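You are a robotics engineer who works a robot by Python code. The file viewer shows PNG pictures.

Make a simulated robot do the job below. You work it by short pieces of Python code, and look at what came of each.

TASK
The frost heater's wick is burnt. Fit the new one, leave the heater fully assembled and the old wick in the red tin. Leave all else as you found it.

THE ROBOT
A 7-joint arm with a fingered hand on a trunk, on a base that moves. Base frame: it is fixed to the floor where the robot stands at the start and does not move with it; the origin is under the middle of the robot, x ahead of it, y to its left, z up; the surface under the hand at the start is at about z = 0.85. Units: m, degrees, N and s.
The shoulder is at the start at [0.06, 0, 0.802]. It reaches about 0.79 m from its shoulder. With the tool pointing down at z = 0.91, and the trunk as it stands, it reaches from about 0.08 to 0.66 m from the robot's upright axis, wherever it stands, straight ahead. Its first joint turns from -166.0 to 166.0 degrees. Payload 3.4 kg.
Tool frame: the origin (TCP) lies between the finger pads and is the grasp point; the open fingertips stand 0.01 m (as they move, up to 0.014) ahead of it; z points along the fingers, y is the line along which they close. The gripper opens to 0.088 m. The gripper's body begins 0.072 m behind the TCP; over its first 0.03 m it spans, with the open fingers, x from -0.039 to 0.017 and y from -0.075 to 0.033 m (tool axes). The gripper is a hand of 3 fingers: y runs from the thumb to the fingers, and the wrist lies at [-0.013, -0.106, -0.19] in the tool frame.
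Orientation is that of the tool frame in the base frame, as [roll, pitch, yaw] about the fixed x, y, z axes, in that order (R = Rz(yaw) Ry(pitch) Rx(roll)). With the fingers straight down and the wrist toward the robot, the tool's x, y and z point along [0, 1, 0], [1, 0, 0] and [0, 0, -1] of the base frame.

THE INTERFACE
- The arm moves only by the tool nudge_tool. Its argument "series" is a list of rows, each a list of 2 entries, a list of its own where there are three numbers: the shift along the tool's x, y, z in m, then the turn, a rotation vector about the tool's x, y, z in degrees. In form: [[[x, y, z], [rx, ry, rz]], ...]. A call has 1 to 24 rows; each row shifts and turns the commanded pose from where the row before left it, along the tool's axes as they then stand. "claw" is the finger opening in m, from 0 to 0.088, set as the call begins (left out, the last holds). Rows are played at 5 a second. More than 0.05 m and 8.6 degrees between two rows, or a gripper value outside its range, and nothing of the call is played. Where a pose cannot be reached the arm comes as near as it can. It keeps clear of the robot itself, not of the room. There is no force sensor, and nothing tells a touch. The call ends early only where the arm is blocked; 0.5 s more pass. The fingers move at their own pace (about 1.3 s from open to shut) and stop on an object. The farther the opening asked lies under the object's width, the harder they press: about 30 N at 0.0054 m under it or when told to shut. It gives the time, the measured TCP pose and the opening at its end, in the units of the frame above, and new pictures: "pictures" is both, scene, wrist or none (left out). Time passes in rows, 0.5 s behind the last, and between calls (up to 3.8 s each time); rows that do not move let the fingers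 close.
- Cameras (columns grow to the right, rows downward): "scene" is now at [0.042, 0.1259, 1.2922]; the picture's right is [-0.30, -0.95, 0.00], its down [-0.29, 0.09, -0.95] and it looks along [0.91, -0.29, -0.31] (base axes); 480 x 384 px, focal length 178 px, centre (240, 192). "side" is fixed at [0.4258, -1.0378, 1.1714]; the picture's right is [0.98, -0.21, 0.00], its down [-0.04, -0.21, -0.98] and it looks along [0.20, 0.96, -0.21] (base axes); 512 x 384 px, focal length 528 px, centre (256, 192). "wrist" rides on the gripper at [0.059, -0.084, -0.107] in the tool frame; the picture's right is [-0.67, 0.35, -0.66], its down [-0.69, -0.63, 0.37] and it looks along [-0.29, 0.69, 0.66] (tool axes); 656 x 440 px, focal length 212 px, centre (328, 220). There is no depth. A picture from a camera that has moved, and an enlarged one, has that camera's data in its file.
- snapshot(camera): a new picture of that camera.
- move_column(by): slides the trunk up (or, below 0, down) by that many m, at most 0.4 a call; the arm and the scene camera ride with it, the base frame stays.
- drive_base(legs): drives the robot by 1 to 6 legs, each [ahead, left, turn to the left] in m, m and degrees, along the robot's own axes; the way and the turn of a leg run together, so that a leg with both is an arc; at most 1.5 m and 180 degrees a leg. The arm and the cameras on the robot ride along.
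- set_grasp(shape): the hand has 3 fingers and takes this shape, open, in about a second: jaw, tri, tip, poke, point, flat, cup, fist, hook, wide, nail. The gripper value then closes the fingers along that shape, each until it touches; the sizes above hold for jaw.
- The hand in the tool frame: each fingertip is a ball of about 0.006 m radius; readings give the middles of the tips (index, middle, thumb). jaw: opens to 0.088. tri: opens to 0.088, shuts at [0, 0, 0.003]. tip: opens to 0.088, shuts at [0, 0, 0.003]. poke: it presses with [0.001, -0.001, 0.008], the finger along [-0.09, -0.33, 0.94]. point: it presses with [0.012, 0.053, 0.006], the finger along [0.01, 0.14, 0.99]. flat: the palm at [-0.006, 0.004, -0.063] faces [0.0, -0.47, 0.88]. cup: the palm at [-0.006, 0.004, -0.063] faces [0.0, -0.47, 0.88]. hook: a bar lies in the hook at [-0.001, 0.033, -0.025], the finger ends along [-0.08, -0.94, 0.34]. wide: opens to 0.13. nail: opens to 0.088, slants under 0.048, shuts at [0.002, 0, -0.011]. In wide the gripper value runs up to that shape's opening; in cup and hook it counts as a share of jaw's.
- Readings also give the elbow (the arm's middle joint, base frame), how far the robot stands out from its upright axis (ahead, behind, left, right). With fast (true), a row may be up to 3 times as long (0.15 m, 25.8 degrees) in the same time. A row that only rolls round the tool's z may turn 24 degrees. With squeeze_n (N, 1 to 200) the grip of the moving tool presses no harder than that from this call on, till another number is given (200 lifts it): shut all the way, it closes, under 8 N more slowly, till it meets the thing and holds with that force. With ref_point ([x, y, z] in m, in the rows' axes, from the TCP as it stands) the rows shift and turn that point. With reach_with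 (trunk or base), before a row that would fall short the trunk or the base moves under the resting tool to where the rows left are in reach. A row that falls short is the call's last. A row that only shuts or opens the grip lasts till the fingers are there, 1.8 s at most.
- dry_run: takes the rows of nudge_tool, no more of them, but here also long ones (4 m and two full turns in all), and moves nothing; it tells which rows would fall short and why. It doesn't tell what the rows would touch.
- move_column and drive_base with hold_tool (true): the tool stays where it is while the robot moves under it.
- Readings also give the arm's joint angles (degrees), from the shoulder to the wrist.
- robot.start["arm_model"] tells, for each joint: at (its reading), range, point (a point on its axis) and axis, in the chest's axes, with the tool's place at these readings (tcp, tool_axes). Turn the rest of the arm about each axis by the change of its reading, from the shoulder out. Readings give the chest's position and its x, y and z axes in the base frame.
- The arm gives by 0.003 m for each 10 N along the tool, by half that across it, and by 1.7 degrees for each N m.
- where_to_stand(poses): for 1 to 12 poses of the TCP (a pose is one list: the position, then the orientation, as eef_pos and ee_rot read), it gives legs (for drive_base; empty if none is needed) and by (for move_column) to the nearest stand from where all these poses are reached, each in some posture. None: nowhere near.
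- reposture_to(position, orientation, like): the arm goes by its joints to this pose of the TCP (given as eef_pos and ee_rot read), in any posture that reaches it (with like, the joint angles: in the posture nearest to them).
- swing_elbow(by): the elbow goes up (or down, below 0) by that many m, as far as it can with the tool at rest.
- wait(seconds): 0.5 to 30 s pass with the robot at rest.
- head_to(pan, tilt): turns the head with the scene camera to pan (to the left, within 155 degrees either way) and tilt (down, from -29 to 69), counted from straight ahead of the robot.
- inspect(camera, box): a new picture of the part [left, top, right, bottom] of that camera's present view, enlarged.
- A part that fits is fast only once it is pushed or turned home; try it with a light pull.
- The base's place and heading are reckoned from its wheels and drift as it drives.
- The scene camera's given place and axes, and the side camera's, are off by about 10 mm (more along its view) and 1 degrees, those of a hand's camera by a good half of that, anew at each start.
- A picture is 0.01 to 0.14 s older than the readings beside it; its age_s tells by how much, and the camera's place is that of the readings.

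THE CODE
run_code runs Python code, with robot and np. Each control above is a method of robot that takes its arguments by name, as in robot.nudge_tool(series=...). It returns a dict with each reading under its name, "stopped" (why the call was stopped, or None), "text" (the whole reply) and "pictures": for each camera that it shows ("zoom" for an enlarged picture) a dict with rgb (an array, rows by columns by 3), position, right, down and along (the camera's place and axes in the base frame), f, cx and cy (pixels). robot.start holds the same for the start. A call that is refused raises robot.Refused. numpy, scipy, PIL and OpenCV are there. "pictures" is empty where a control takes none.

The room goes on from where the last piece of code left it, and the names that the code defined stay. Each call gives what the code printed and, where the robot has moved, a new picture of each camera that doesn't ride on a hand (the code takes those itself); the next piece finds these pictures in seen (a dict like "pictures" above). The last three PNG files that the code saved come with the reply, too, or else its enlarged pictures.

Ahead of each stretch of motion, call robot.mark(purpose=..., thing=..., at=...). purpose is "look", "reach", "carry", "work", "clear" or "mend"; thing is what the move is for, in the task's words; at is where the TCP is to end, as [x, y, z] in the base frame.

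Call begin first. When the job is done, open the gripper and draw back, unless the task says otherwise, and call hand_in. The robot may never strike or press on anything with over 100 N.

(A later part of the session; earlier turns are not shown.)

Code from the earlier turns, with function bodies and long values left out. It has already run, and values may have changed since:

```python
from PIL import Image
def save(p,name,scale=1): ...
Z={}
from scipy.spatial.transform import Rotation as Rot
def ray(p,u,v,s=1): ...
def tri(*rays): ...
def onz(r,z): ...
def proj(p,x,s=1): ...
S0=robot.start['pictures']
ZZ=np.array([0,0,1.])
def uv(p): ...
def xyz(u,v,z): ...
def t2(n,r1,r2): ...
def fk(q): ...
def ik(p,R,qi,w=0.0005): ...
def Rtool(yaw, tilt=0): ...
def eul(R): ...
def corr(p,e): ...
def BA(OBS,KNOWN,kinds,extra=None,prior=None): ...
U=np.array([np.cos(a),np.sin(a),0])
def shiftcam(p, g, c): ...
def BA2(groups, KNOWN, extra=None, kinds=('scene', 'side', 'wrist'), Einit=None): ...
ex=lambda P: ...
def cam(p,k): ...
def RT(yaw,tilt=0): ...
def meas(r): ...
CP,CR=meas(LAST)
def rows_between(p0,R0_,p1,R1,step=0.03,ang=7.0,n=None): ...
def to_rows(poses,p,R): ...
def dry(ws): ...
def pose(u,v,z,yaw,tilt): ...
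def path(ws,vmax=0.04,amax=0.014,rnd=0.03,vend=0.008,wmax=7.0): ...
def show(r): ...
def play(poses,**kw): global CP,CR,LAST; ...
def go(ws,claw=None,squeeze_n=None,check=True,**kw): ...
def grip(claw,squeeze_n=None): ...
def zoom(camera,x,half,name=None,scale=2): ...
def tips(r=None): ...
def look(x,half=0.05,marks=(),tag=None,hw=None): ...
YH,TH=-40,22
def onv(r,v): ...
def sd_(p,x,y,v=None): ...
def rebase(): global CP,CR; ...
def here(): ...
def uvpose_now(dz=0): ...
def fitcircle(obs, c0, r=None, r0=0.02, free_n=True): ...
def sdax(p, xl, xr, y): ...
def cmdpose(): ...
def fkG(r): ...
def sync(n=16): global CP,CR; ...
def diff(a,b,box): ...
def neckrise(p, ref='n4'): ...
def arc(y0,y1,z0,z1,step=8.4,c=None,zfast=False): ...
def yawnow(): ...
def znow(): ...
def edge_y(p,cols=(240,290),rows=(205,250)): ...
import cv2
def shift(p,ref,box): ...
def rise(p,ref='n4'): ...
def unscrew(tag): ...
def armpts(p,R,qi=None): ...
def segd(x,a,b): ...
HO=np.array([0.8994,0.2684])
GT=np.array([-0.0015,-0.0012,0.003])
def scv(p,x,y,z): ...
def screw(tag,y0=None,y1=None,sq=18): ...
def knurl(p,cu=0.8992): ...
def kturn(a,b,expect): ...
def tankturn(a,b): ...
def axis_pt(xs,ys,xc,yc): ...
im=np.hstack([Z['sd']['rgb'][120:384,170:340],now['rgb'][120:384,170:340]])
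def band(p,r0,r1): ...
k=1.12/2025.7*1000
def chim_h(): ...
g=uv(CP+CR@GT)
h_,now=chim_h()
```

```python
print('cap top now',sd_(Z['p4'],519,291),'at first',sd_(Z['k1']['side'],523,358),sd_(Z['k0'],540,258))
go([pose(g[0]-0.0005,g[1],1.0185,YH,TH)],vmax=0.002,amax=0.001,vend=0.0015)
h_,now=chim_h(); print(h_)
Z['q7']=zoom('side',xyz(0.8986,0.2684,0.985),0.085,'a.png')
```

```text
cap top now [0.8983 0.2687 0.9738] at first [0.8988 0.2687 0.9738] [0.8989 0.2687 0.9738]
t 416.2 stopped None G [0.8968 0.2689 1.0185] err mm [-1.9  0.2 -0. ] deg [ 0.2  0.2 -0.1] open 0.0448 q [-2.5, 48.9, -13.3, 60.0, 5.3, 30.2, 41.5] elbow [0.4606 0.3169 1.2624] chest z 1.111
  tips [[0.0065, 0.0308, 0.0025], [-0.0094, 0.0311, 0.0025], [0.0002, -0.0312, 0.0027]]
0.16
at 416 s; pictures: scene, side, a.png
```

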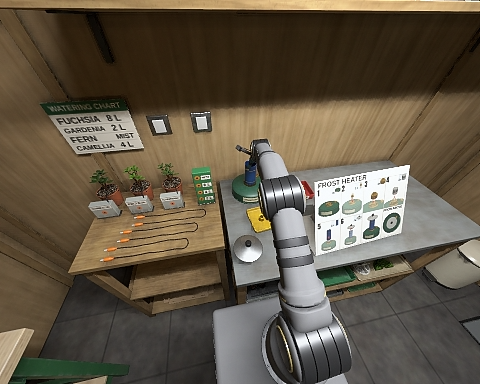

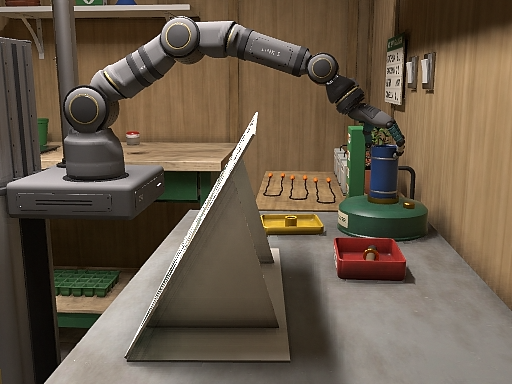

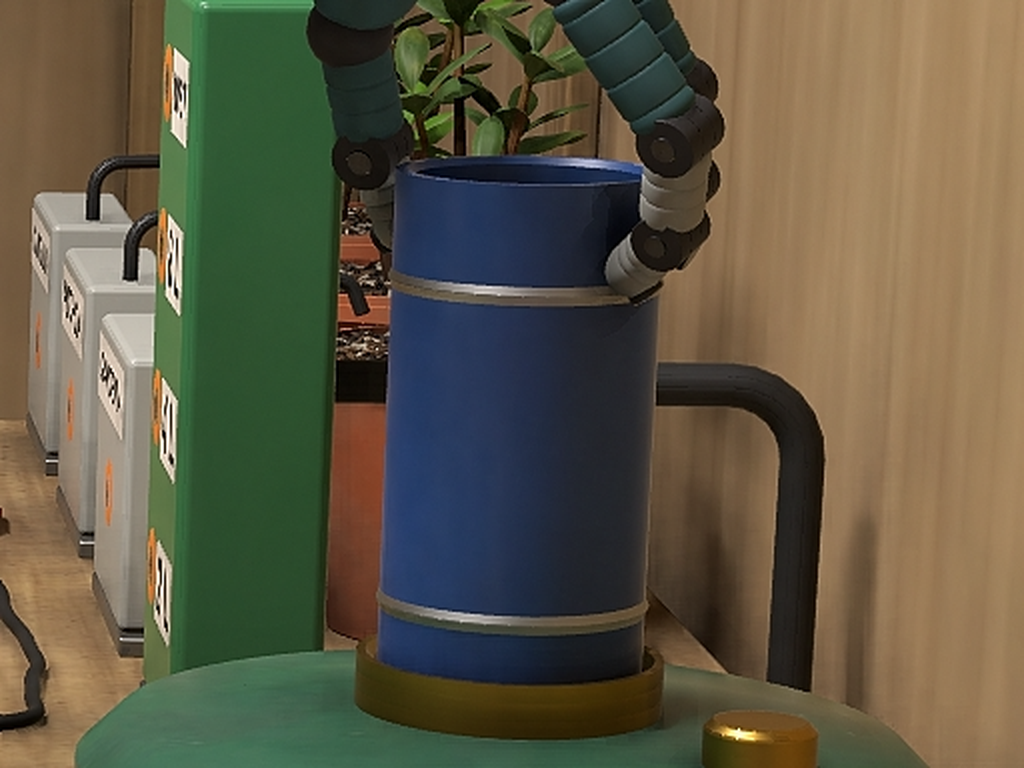

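```python
box=[300,60,400,135]
A_=robot.inspect(camera='side',box=box)['pictures']['zoom']
robot.mark(purpose='clear',thing="the frost heater's chimney",at=[float(x) for x in CP+ZZ*0.05])
grip(0.08)
B_=robot.inspect(camera='side',box=box)['pictures']['zoom']
f=lambda p:cv2.cvtColor(p['rgb'],cv2.COLOR_RGB2GRAY).astype(np.float32)
res=cv2.matchTemplate(f(B_)[90:290,170:370],f(A_)[110:270,190:350],cv2.TM_CCOEFF_NORMED); y,x=np.unravel_index(res.argmax(),res.shape)
print('hand moved mm',(x-20)*1.12/A_['f']*1000,-(y-20)*1.12/A_['f']*1000,res.max())
h_,now=chim_h(); print(h_)
im=np.hstack([Z['sd']['rgb'][120:384,170:340],now['rgb'][120:384,170:340]])
Image.fromarray(im).resize((340*3,264*3),Image.LANCZOS).save('a.png'); save(A_,'b.png',1)
print(uv(onz(ray(cam(Z['hatS'],'scene'),496,346,2),0.9223)))
```

```text
t 417.6 stopped None G [0.8979 0.2695 1.0196] err mm [-0.9  0.8  1.1] deg [-0.1 -0.1 -0.1] open 0.0801 q [-2.6, 48.8, -13.4, 60.2, 5.2, 30.1, 41.6] elbow [0.4634 0.3159 1.2554] chest z 1.111
  tips [[0.0058, 0.0457, 0.004], [-0.0089, 0.0468, 0.0037], [-0.0008, -0.048, 0.0022]]
hand moved mm 0.0 0.41467658928505313 0.9782987
0.04
[0.5583 0.3533 0.9223]
at 418 s; pictures: scene, side, a.png, b.png
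```

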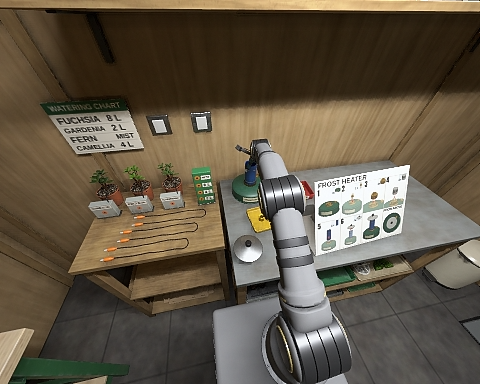

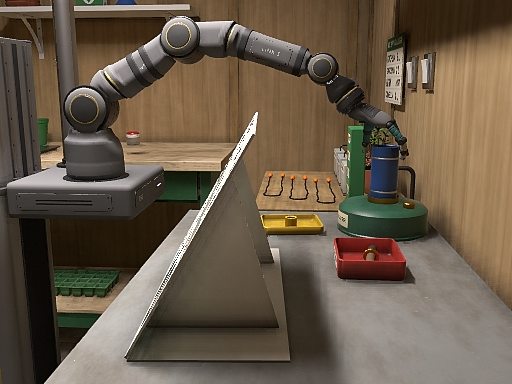

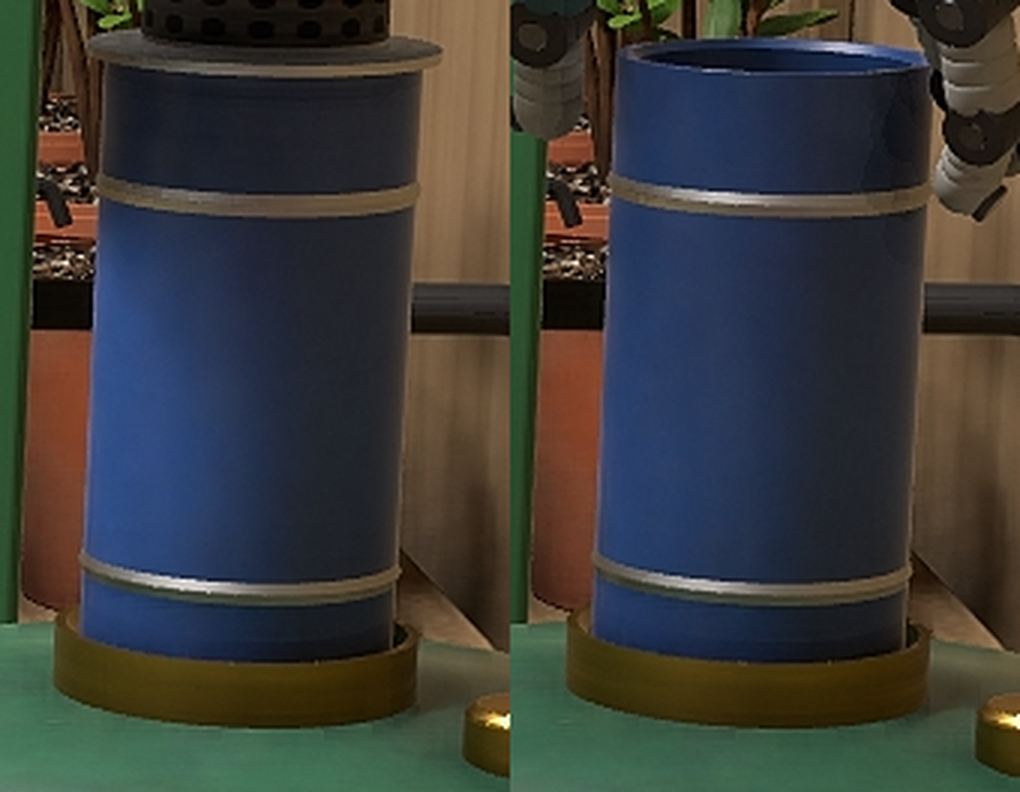

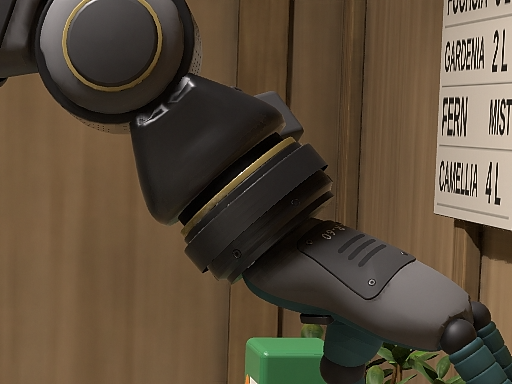

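```python
sync(); g=uv(CP+CR@GT)
HC=np.array([0.5585,0.3536]); YHP=-80
robot.mark(purpose='reach',thing="the frost heater's hat",at=[float(x) for x in pose(*HC,0.913,YHP,TH)[0]])
go([pose(g[0],g[1],1.085,YH,TH),pose(0.78,0.29,1.08,-48,TH),pose(*HC,1.0,YHP,TH),pose(*HC,0.943,YHP,TH)],rnd=0.035)
sync()
look(xyz(*HC,0.92),0.06,[xyz(*HC,0.9223)],'r1');
Image.open('c.png').save('c.png')
```

```text
sync n 16 rms 0.19 cmdG [0.8985 0.2687 1.019 ] cmd-tracked [-0.3  0.   0.4] [0.01 0.04 0.04] meas-cmd [-0.6  0.8  0.6] [-0.09 -0.09 -0.18]
t 421.9 stopped None G [0.5603 0.356  0.9418] err mm [ 1.8  2.4 -1.2] deg [-0.1  0.2  0.4] open 0.0806 q [-67.6, 8.1, -37.1, 142.8, -60.1, 44.2, 167.6] elbow [0.2888 0.3663 1.3644] chest z 1.1112
  tips [[0.0058, 0.0457, 0.004], [-0.0089, 0.0468, 0.0037], [0.0002, -0.0472, 0.0016]]
sync n 16 rms 0.2 cmdG [0.5581 0.3542 0.9425] cmd-tracked [-0.4  0.6 -0.5] [-0.01 -0.04 -0.02] meas-cmd [ 2.2  1.8 -0.7] [-0.06  0.25  0.39]
at 422 s; pictures: scene, side, a.png, b.png, c.png
```

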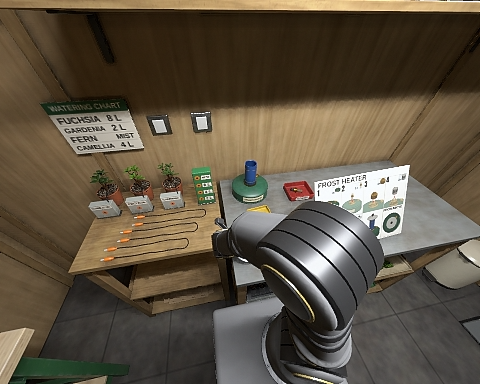

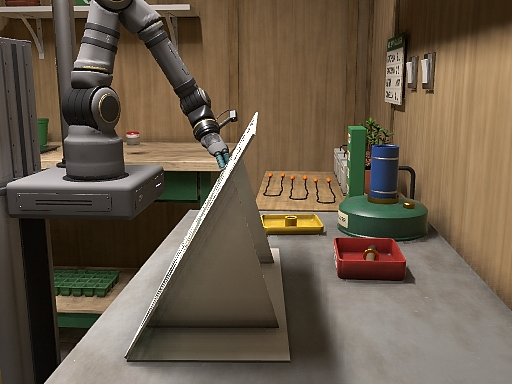

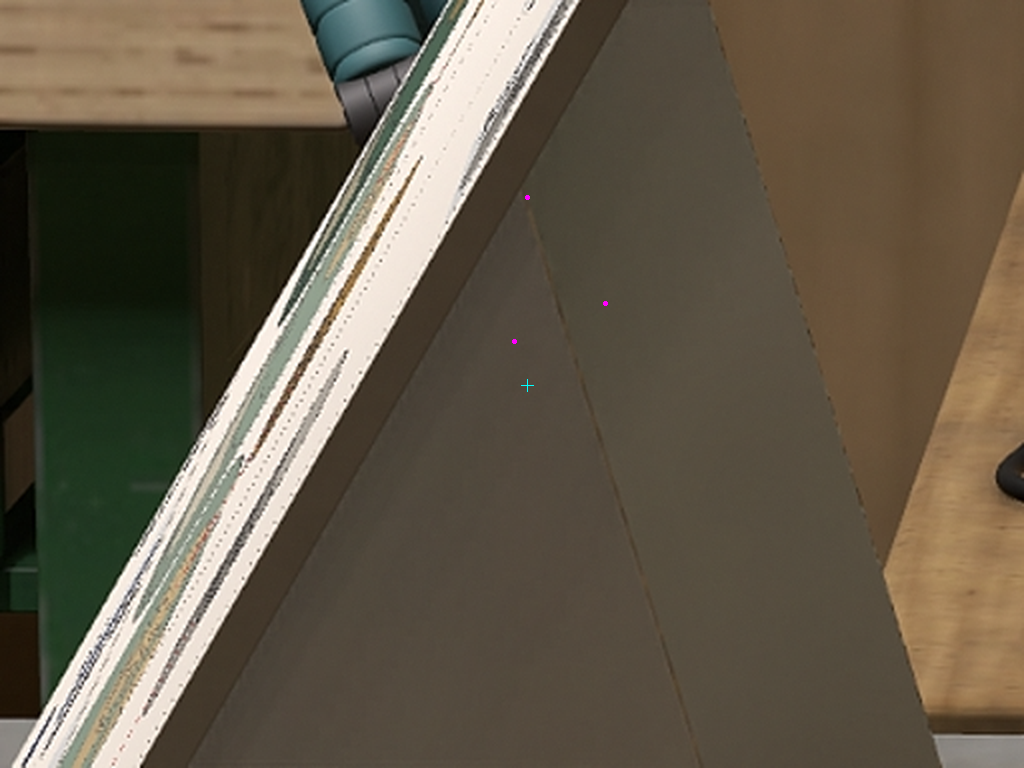

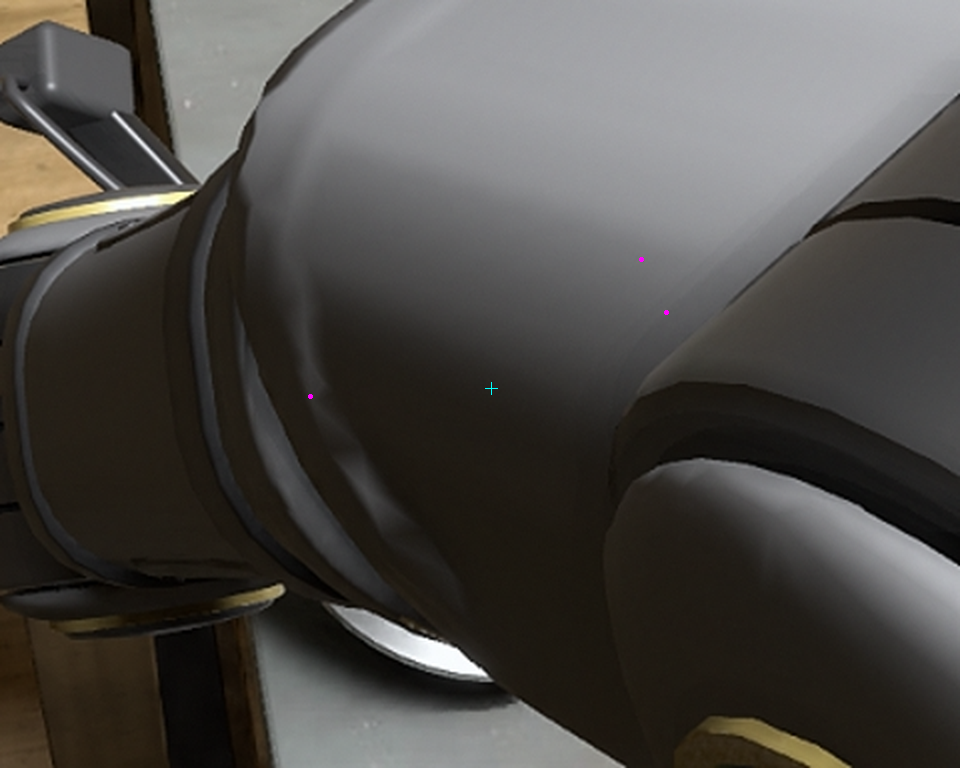

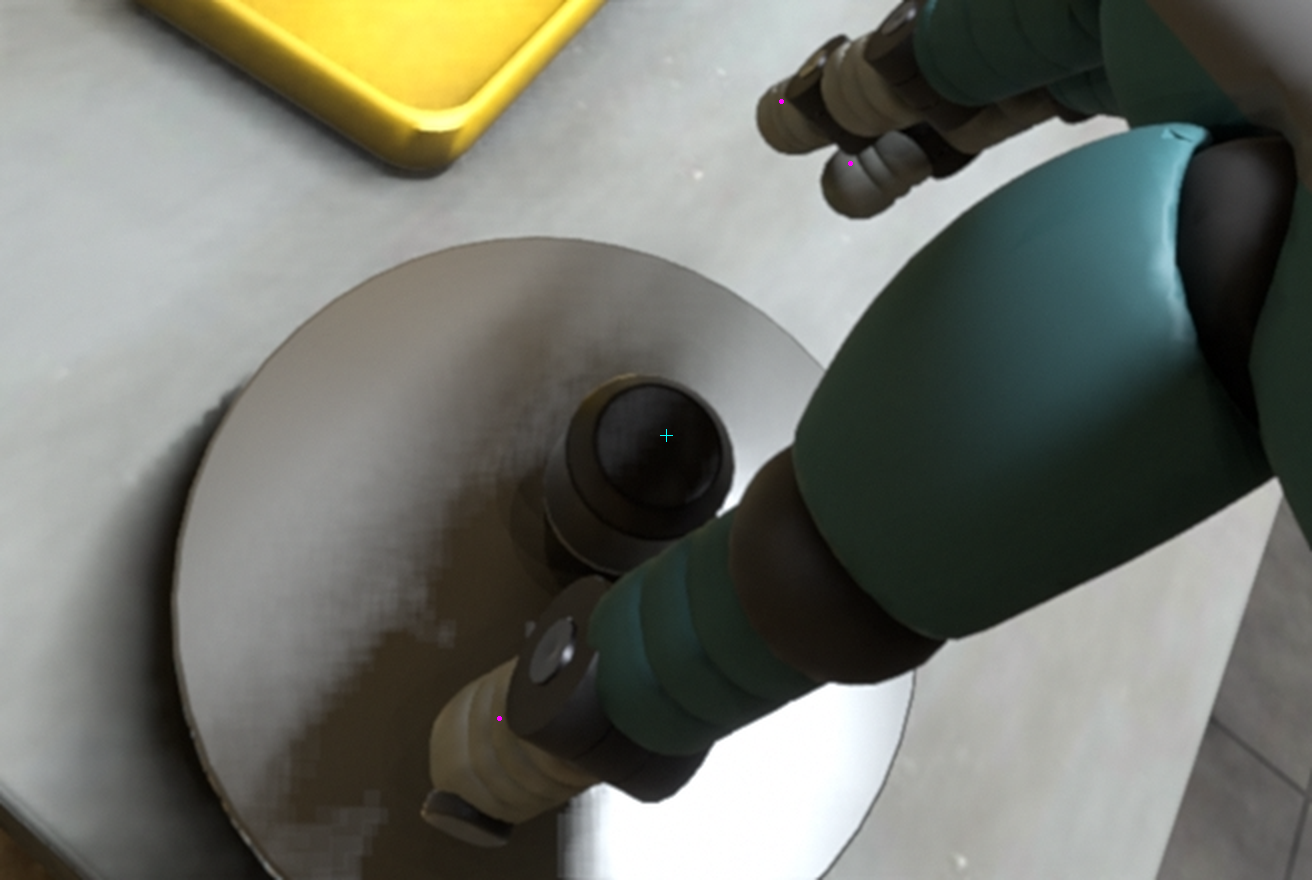

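```python
Ts=[];Rs_=[]
for kx in ('h1','c1','k1','n1','w1','v1','o1','p1','q1','r1'):
    p,R=meas(Z[kx]['r']); w=Z[kx]['wrist']; Ts.append(R.T@(w['position']-p)); Rs_.append(R.T@np.array([w['right'],w['down'],w['along']]).T)
Tc=np.mean(Ts,0); Rc=Rot.from_matrix(np.array(Rs_)).mean().as_matrix(); print(Tc,np.std(Ts,0))
def wcam(pic,p,R):
    q=dict(pic); q['position']=p+R@Tc; q['right'],q['down'],q['along']=(R@Rc).T; return cam(q,'wrist')
kn=uv(onz(ray(wcam(Z['r1']['wrist'],CP,CR),658,444,2),0.9223)); print(kn,uv(CP+CR@GT))
assert np.linalg.norm(kn[:2]-HC)<0.004
go([pose(*kn[:2],0.9135,YHP,TH)],claw=0.046,vmax=0.012,amax=0.005,vend=0.004)
grip(0.0,15)
Z['r2w']=zoom('wrist',xyz(*HC,0.90),0.07,'c.png')
```

```text
[ 0.0585 -0.0828 -0.1078] [0.0011 0.0009 0.0006]
[0.5574 0.3527 0.9223] [0.5581 0.3542 0.9425]
t 423.5 stopped None G [0.5576 0.3534 0.9143] err mm [0.3 0.7 0.8] deg [-0.1  0.2  0.4] open 0.0448 q [-70.0, 16.4, -39.8, 143.0, -60.7, 37.0, 172.7] elbow [0.2973 0.3963 1.3531] chest z 1.1111
  tips [[0.0049, 0.0276, 0.0031], [-0.0093, 0.0278, 0.0032], [-0.0007, -0.0291, 0.0022]]
t 425.4 stopped None G [0.5577 0.3535 0.9145] err mm [0.3 0.8 1. ] deg [-0.1  0.2  0.4] open 0.0191 q [-70.0, 16.3, -39.8, 143.0, -60.7, 37.0, 172.6] elbow [0.299  0.3966 1.3538] chest z 1.1111
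  tips [[0.0046, 0.0141, 0.0025], [-0.0083, 0.0126, 0.0026], [-0.0002, -0.0187, 0.0023]]
at 425 s; pictures: scene, side, c.png
```

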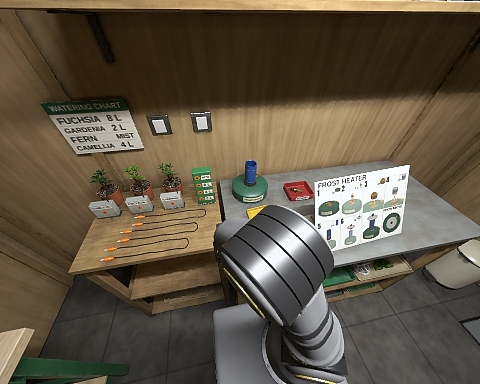

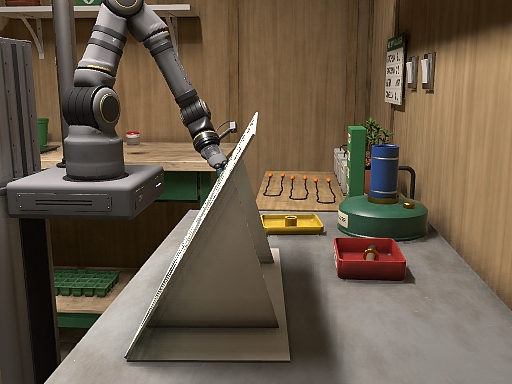

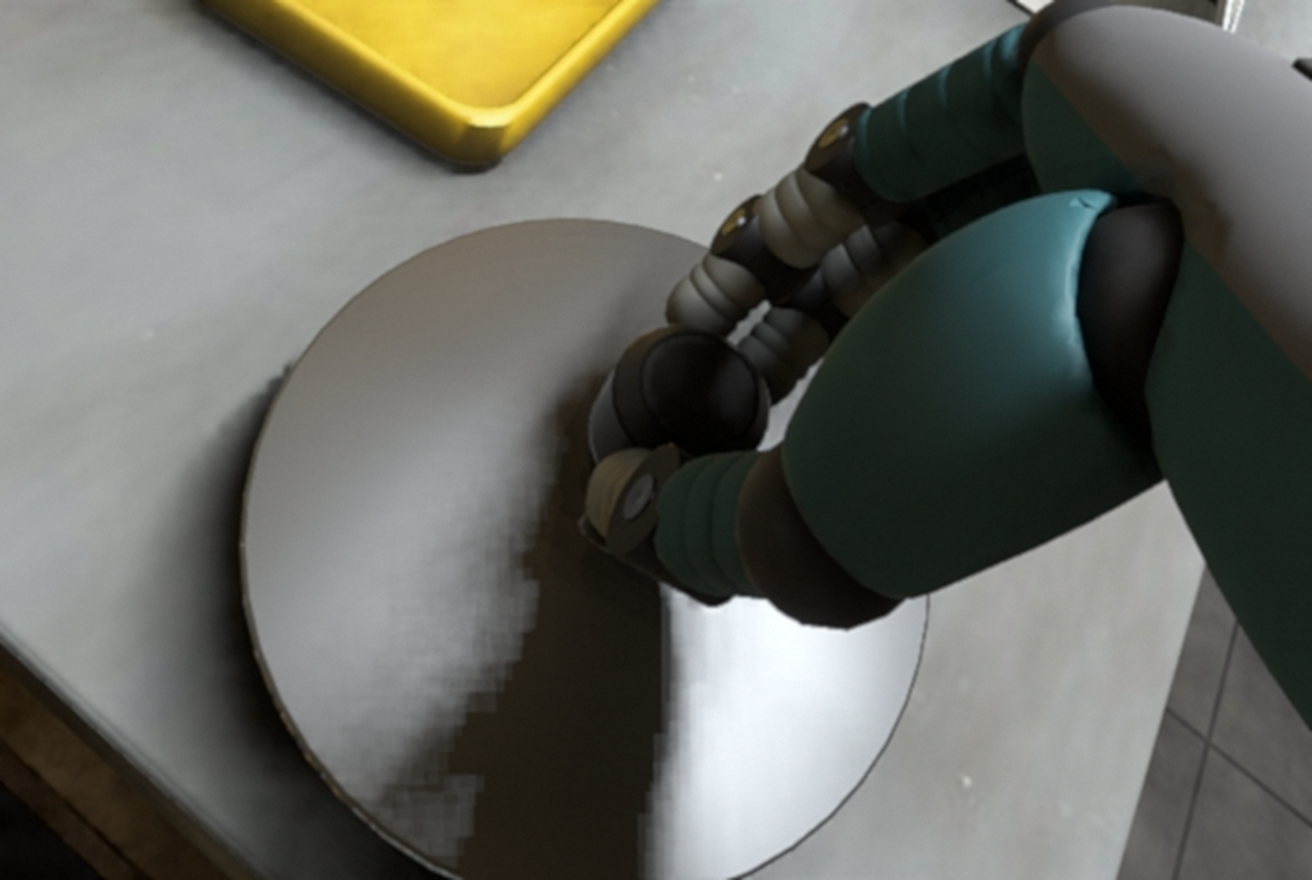

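```python
robot.mark(purpose='carry',thing="the frost heater's hat",at=[float(x) for x in pose(*HO,1.085,YH,TH)[0]])
g=uv(CP+CR@GT)
go([pose(g[0],g[1],0.99,YHP,TH),pose(0.76,0.297,1.128,-50,TH),pose(*HO,1.128,YH,TH),pose(*HO,1.104,YH,TH)],rnd=0.045,vmax=0.035)
sync()
Z['r3']=zoom('side',xyz(*HO,1.065),0.06,'a.png'); Z['r3s']=zoom('scene',xyz(*HO,1.05),0.075,'b.png'); Z['r3w']=zoom('wrist',xyz(*HO,1.07),0.08,'c.png')
```

```text
t 430.0 stopped None G [0.8999 0.2691 1.1054] err mm [0.6 0.7 1.4] deg [-0.1  0.2 -0. ] open 0.016 q [-7.4, 48.8, -27.4, 46.9, 18.8, 45.8, 35.7] elbow [0.4597 0.3271 1.2576] chest z 1.11
  tips [[0.0048, 0.0129, 0.003], [-0.0107, 0.012, 0.0031], [-0.0001, -0.0177, 0.0018]]
sync n 16 rms 0.15 cmdG [0.9002 0.2685 1.1042] cmd-tracked [0.8 0.1 0.2] [ 0.01  0.01 -0.04] meas-cmd [-0.3  0.7  1.2] [-0.12  0.16  0.04]
at 430 s; pictures: scene, side, a.png, b.png, c.png
```

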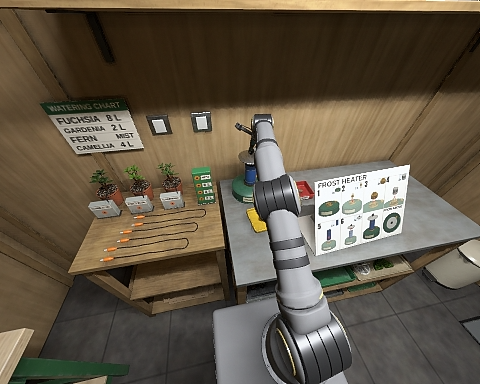

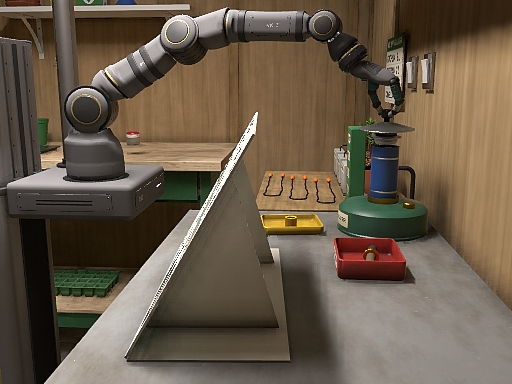

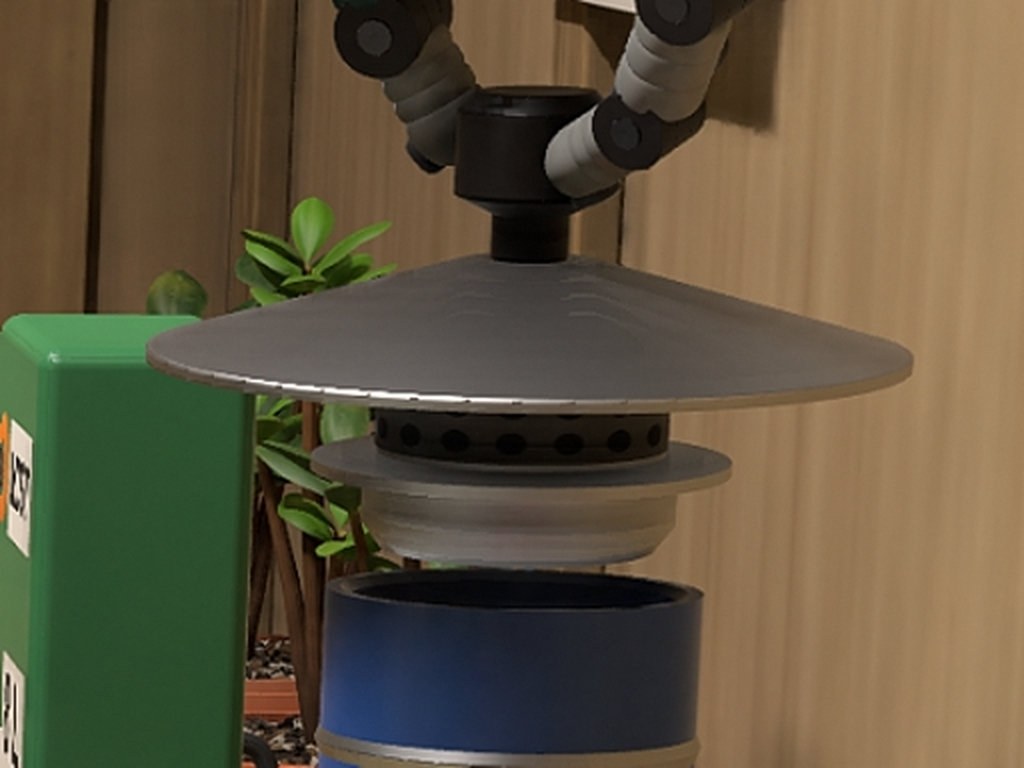

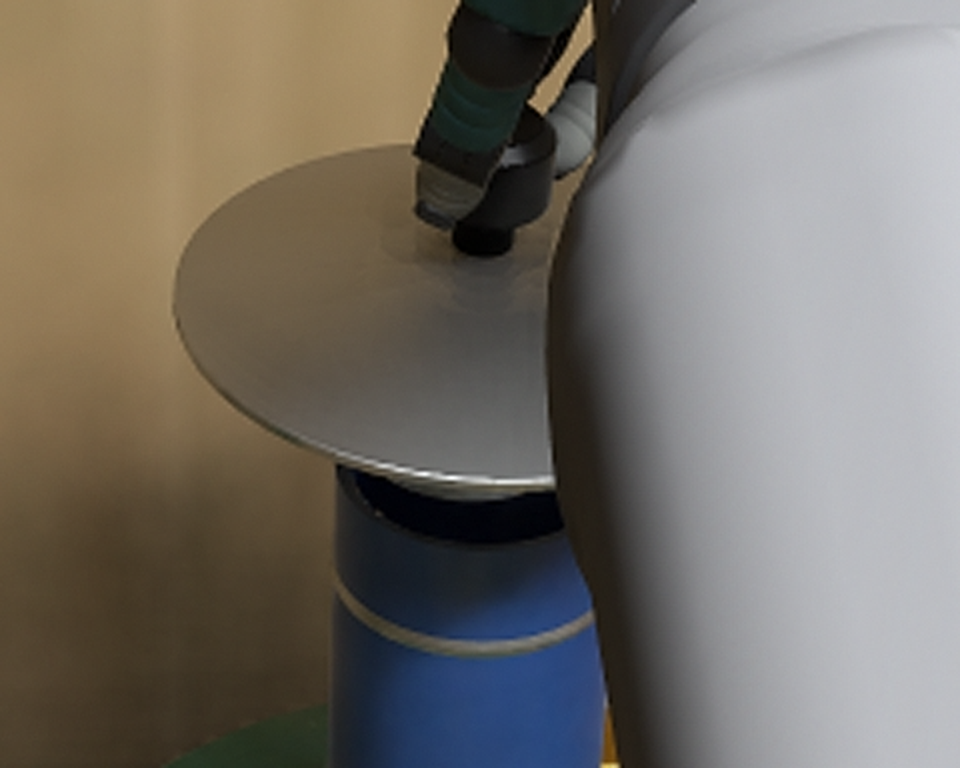

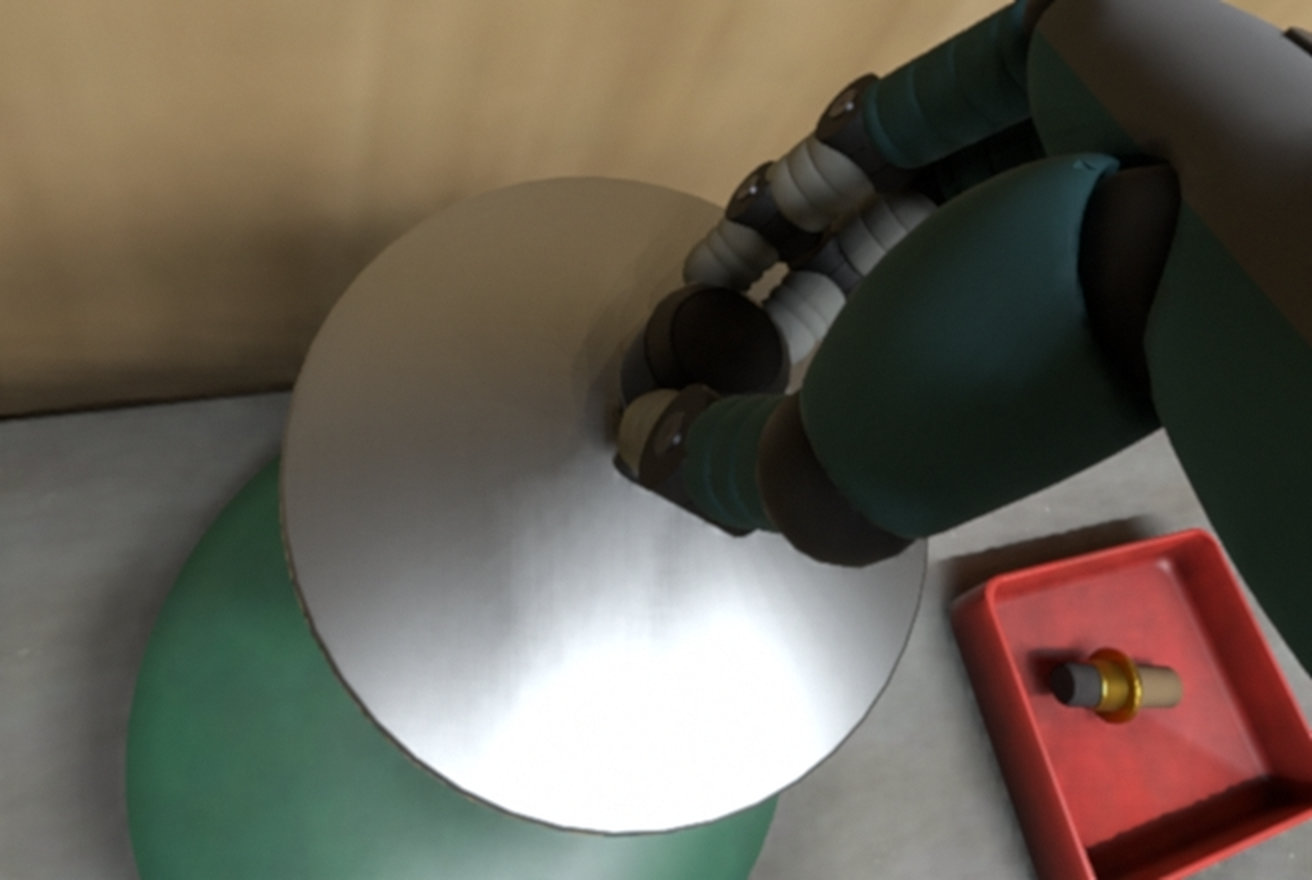

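```python
sd,sc,w=cam(Z['r3'],'side'),cam(Z['r3s'],'scene'),cam(Z['r3w'],'wrist')
fs=[(sd,[(146,352),(914,362),(250,387),(400,400),(530,405),(700,402),(830,388)],2)]
fc=[(sc,[(173,303),(190,245),(240,194),(310,161),(400,144),(195,365),(260,425),(350,466),(450,482),(540,484)],2)]
fw=[(w,[(585,176),(470,197),(370,262),(305,355),(279,470),(295,590),(350,695),(440,778),(540,823),(630,834),(730,820),(830,755),(900,655),(927,560),(700,198)],2)]
for o in (fs+fc,fw,fs+fc+fw):
    c,r_,n,e=fitcircle(o,xyz(*HO,1.071),r=0.0588); print(c,n,e,'spigot',c[:2]-np.radians(n)*0.025)
print(fitcircle([(sc,[(336,470),(345,497),(380,525),(430,542),(480,546),(530,541),(560,532)],2),(sd,[(325,586),(703,595),(420,607),(514,611),(620,609)],2)],xyz(*HO,1.035),r=0.0285,free_n=False))
print(sd_(Z['r3'],535,92))
```

```text
[0.9001 0.2702 1.0711] [-0.2869 -1.5307] 0.38 spigot [0.9003 0.2708]
[0.8999 0.2717 1.0705] [-0.5632 -2.903 ] 0.14 spigot [0.9001 0.273 ]
[0.8999 0.2714 1.0713] [-0.0803 -2.0197] 0.5 spigot [0.8999 0.2723]
(array([0.8995, 0.2692, 1.0355]), 0.0285, array([0., 0.]), 0.37)
[0.8987 0.2687 1.1121]
at 430 s; pictures: none, as the robot has not moved
```

```python
piv=xyz(0.9002,0.2712,1.045); Rr=Rot.from_rotvec(U*np.radians(-1.8)).as_matrix()
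p1=piv+Rr@(CP-piv)+xyz(-0.0006,-0.002,0); R1=Rr@CR
go([(p1-ZZ*0.004,R1),(p1-ZZ*0.0195,R1)],vmax=0.004,amax=0.0015,vend=0.0025,rnd=0.002,wmax=2)
Z['r4']=zoom('side',xyz(*HO,1.065),0.06,'a.png')
now=robot.inspect(camera='side',box=[335,110,435,210])['pictures']['zoom']
Image.fromarray(np.vstack([Z['sd']['rgb'][20:200,140:385],now['rgb'][20:200,140:385]])).resize((245*3,360*3),Image.LANCZOS).save('b.png')
```

```text
t 431.4 stopped None G [0.8975 0.2689 1.0872] err mm [-2.1  0.6  2.5] deg [-0.4 -0.1  0.2] open 0.0162 q [-9.4, 47.9, -28.1, 52.4, 17.6, 41.0, 35.6] elbow [0.4602 0.3325 1.2599] chest z 1.11
  tips [[0.0047, 0.0116, 0.0023], [-0.0107, 0.012, 0.0031], [-0.0001, -0.0177, 0.0018]]
at 431 s; pictures: scene, side, a.png, b.png
```

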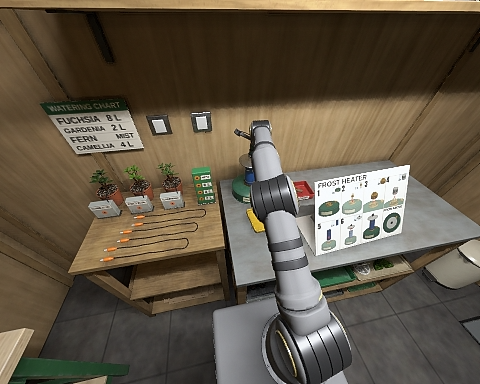

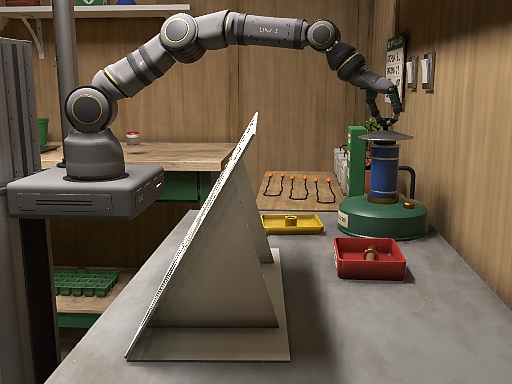

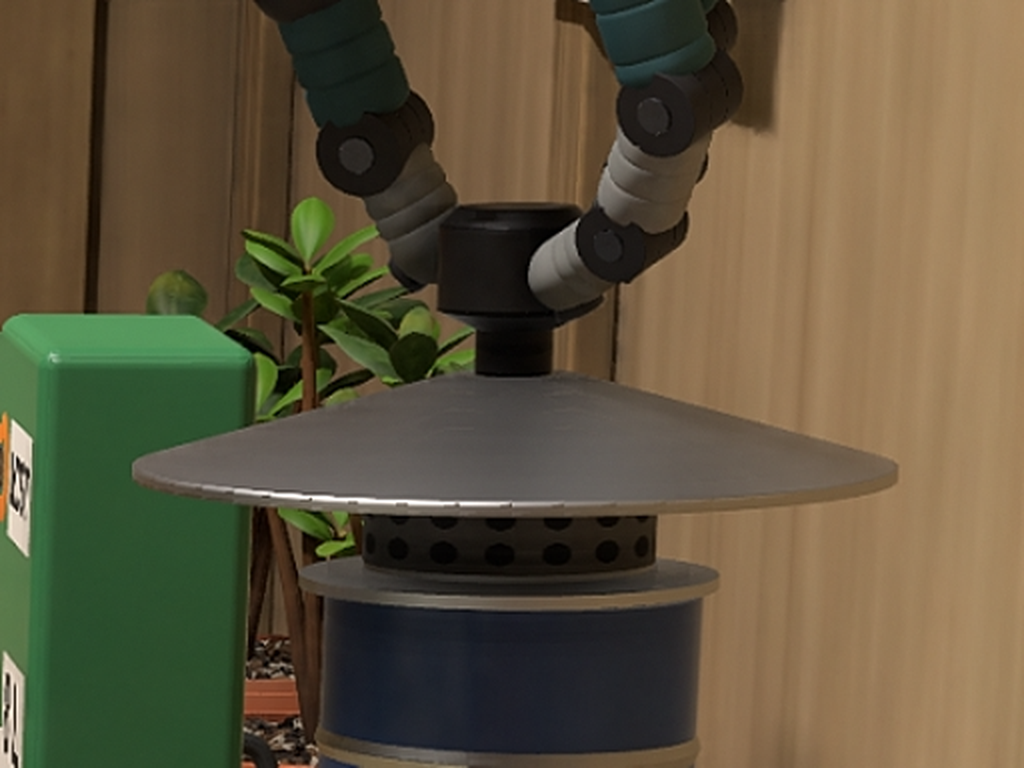

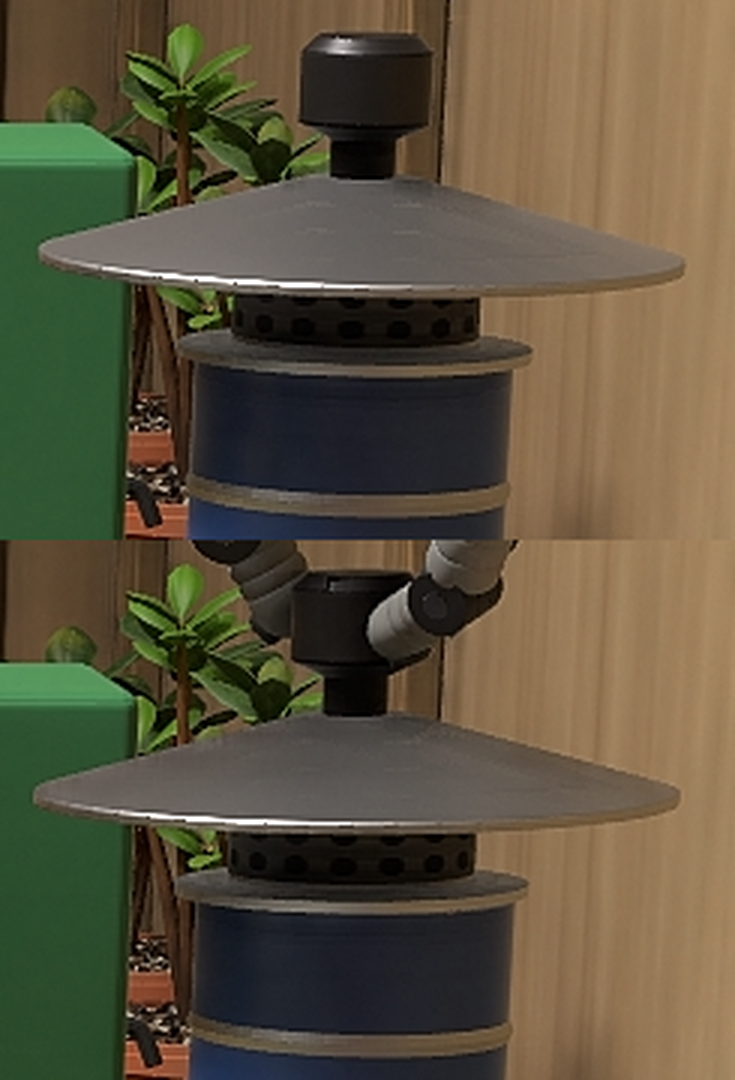

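```python
robot.mark(purpose='clear',thing="the frost heater's hat",at=[float(x) for x in pose(0.70,0.29,1.17,-35,TH)[0]])
grip(0.06)
now=robot.inspect(camera='side',box=[335,110,435,210])['pictures']['zoom']
Image.fromarray(np.vstack([Z['sd']['rgb'][20:200,140:385],now['rgb'][20:200,140:385]])).resize((245*3,360*3),Image.LANCZOS).save('b.png')
def vshift(a,b,box,m=8):
    l,t,r_,b_=box; res=cv2.matchTemplate(f(b)[t-m:b_+m,l-m:r_+m],f(a)[t:b_,l:r_],cv2.TM_CCOEFF_NORMED); y,x=np.unravel_index(res.argmax(),res.shape)
    q=lambda a0,a1,a2:(a0-a2)/(2*(a0-2*a1+a2))
    return np.round(np.array([x-m+q(*res[y,x-1:x+2]),-(y-m+q(*res[y-1:y+2,x]))])*k,2)
print('hat',vshift(Z['sd'],now,(215,108,305,150)),'right brim',vshift(Z['sd'],now,(325,88,378,122)),'chimney',chim_h()[0])
```

```text
t 433.0 stopped None G [0.8978 0.2674 1.0847] err mm [-1.8 -0.9  0. ] deg [-0.2  0.   0. ] open 0.0618 q [-9.5, 47.9, -28.1, 52.5, 17.6, 40.9, 35.6] elbow [0.4602 0.3325 1.2599] chest z 1.11
  tips [[0.005, 0.0367, 0.0041], [-0.0106, 0.0345, 0.0025], [-0.0003, -0.0367, 0.0028]]
hat [-0.68  0.  ] right brim [-0.58  0.17] chimney 0.02
at 433 s; pictures: scene, side, b.png
```

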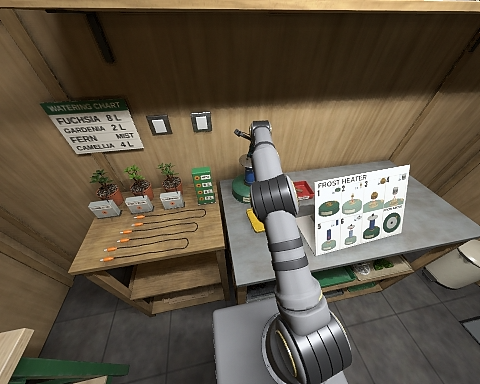

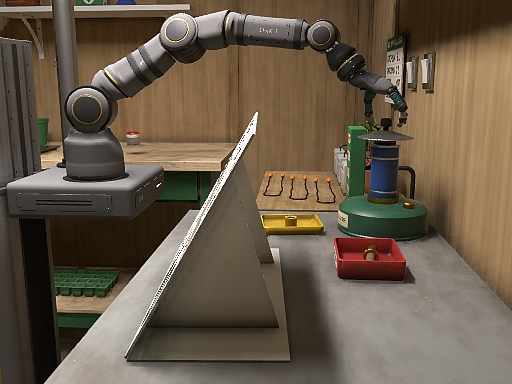

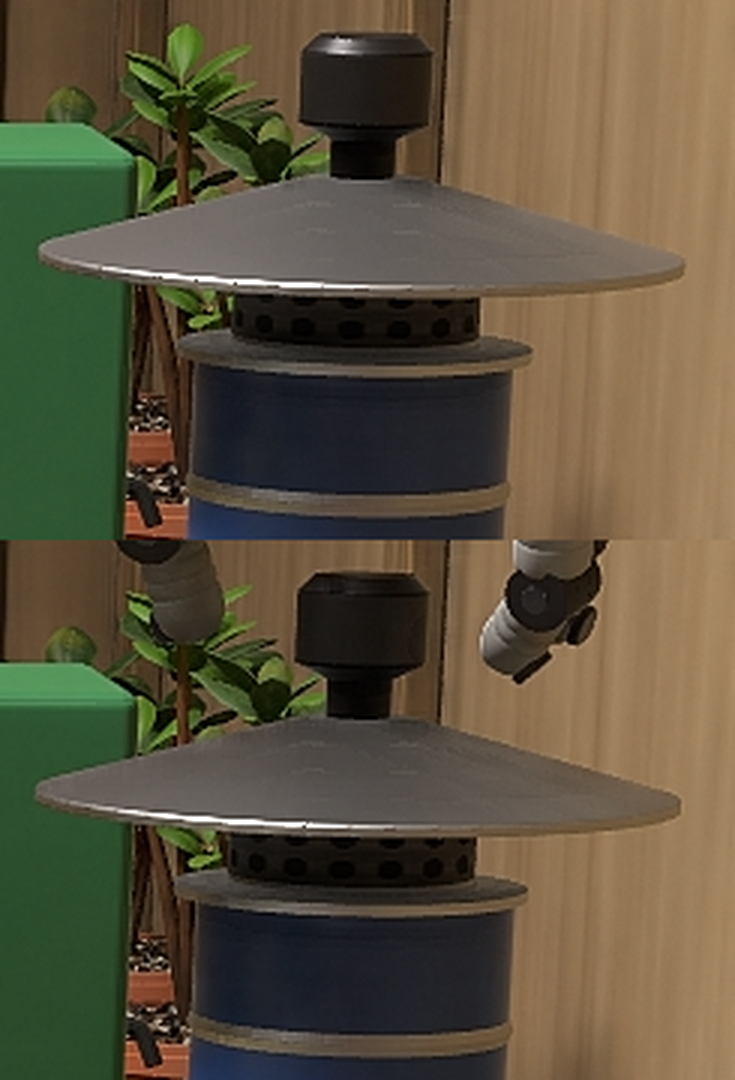

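```python
sync(); g=uv(CP+CR@GT)
robot.mark(purpose='clear',thing="the frost heater",at=[float(x) for x in pose(0.68,0.25,1.21,-30,TH)[0]])
go([pose(g[0]-0.003,g[1],1.135,YH,TH),pose(0.68,0.25,1.21,-30,TH)],claw=0.088,rnd=0.02)
now=robot.inspect(camera='side',box=[335,110,435,210])['pictures']['zoom']
print('hat',vshift(Z['sd'],now,(215,108,305,150)),'chimney',chim_h()[0],'filler',vshift(Z['sd'],now,(320,345,375,375)))
save(robot.inspect(camera='side',box=[250,100,450,290])['pictures']['zoom'],'a.png',2)
save(robot.snapshot(camera='wrist')['pictures']['wrist'],'b.png',2)
S9=robot.snapshot(camera='side')['pictures']['side']
d=np.abs(cv2.GaussianBlur(S9['rgb'],(3,3),0).astype(int)-cv2.GaussianBlur(S0['side']['rgb'],(3,3),0)).max(2)
Image.fromarray(np.clip(d*4,0,255).astype(np.uint8)).resize((1024,768)).save('c.png')
```

```text
sync n 16 rms 0.13 cmdG [0.8991 0.2687 1.0844] cmd-tracked [-0.5  0.3 -0.3] [ 0.02  0.05 -0.04] meas-cmd [-1.3 -1.2  0.4] [-0.22 -0.05  0.07]
t 436.1 stopped None G [0.6796 0.2491 1.2095] err mm [-0.4 -0.9 -0.5] deg [ 0.2  0.1 -0. ] open 0.0805 q [-14.9, -7.5, -27.9, 100.8, 5.3, 44.4, 21.0] elbow [0.2466 0.2946 1.37  ] chest z 1.1103
  tips [[0.0061, 0.0475, 0.0036], [-0.0096, 0.0505, 0.0027], [0.0003, -0.05, 0.0014]]
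hat [-0.62  0.02] chimney -0.01 filler [0.24 0.04]
at 438 s; pictures: scene, side, a.png, b.png, c.png
```

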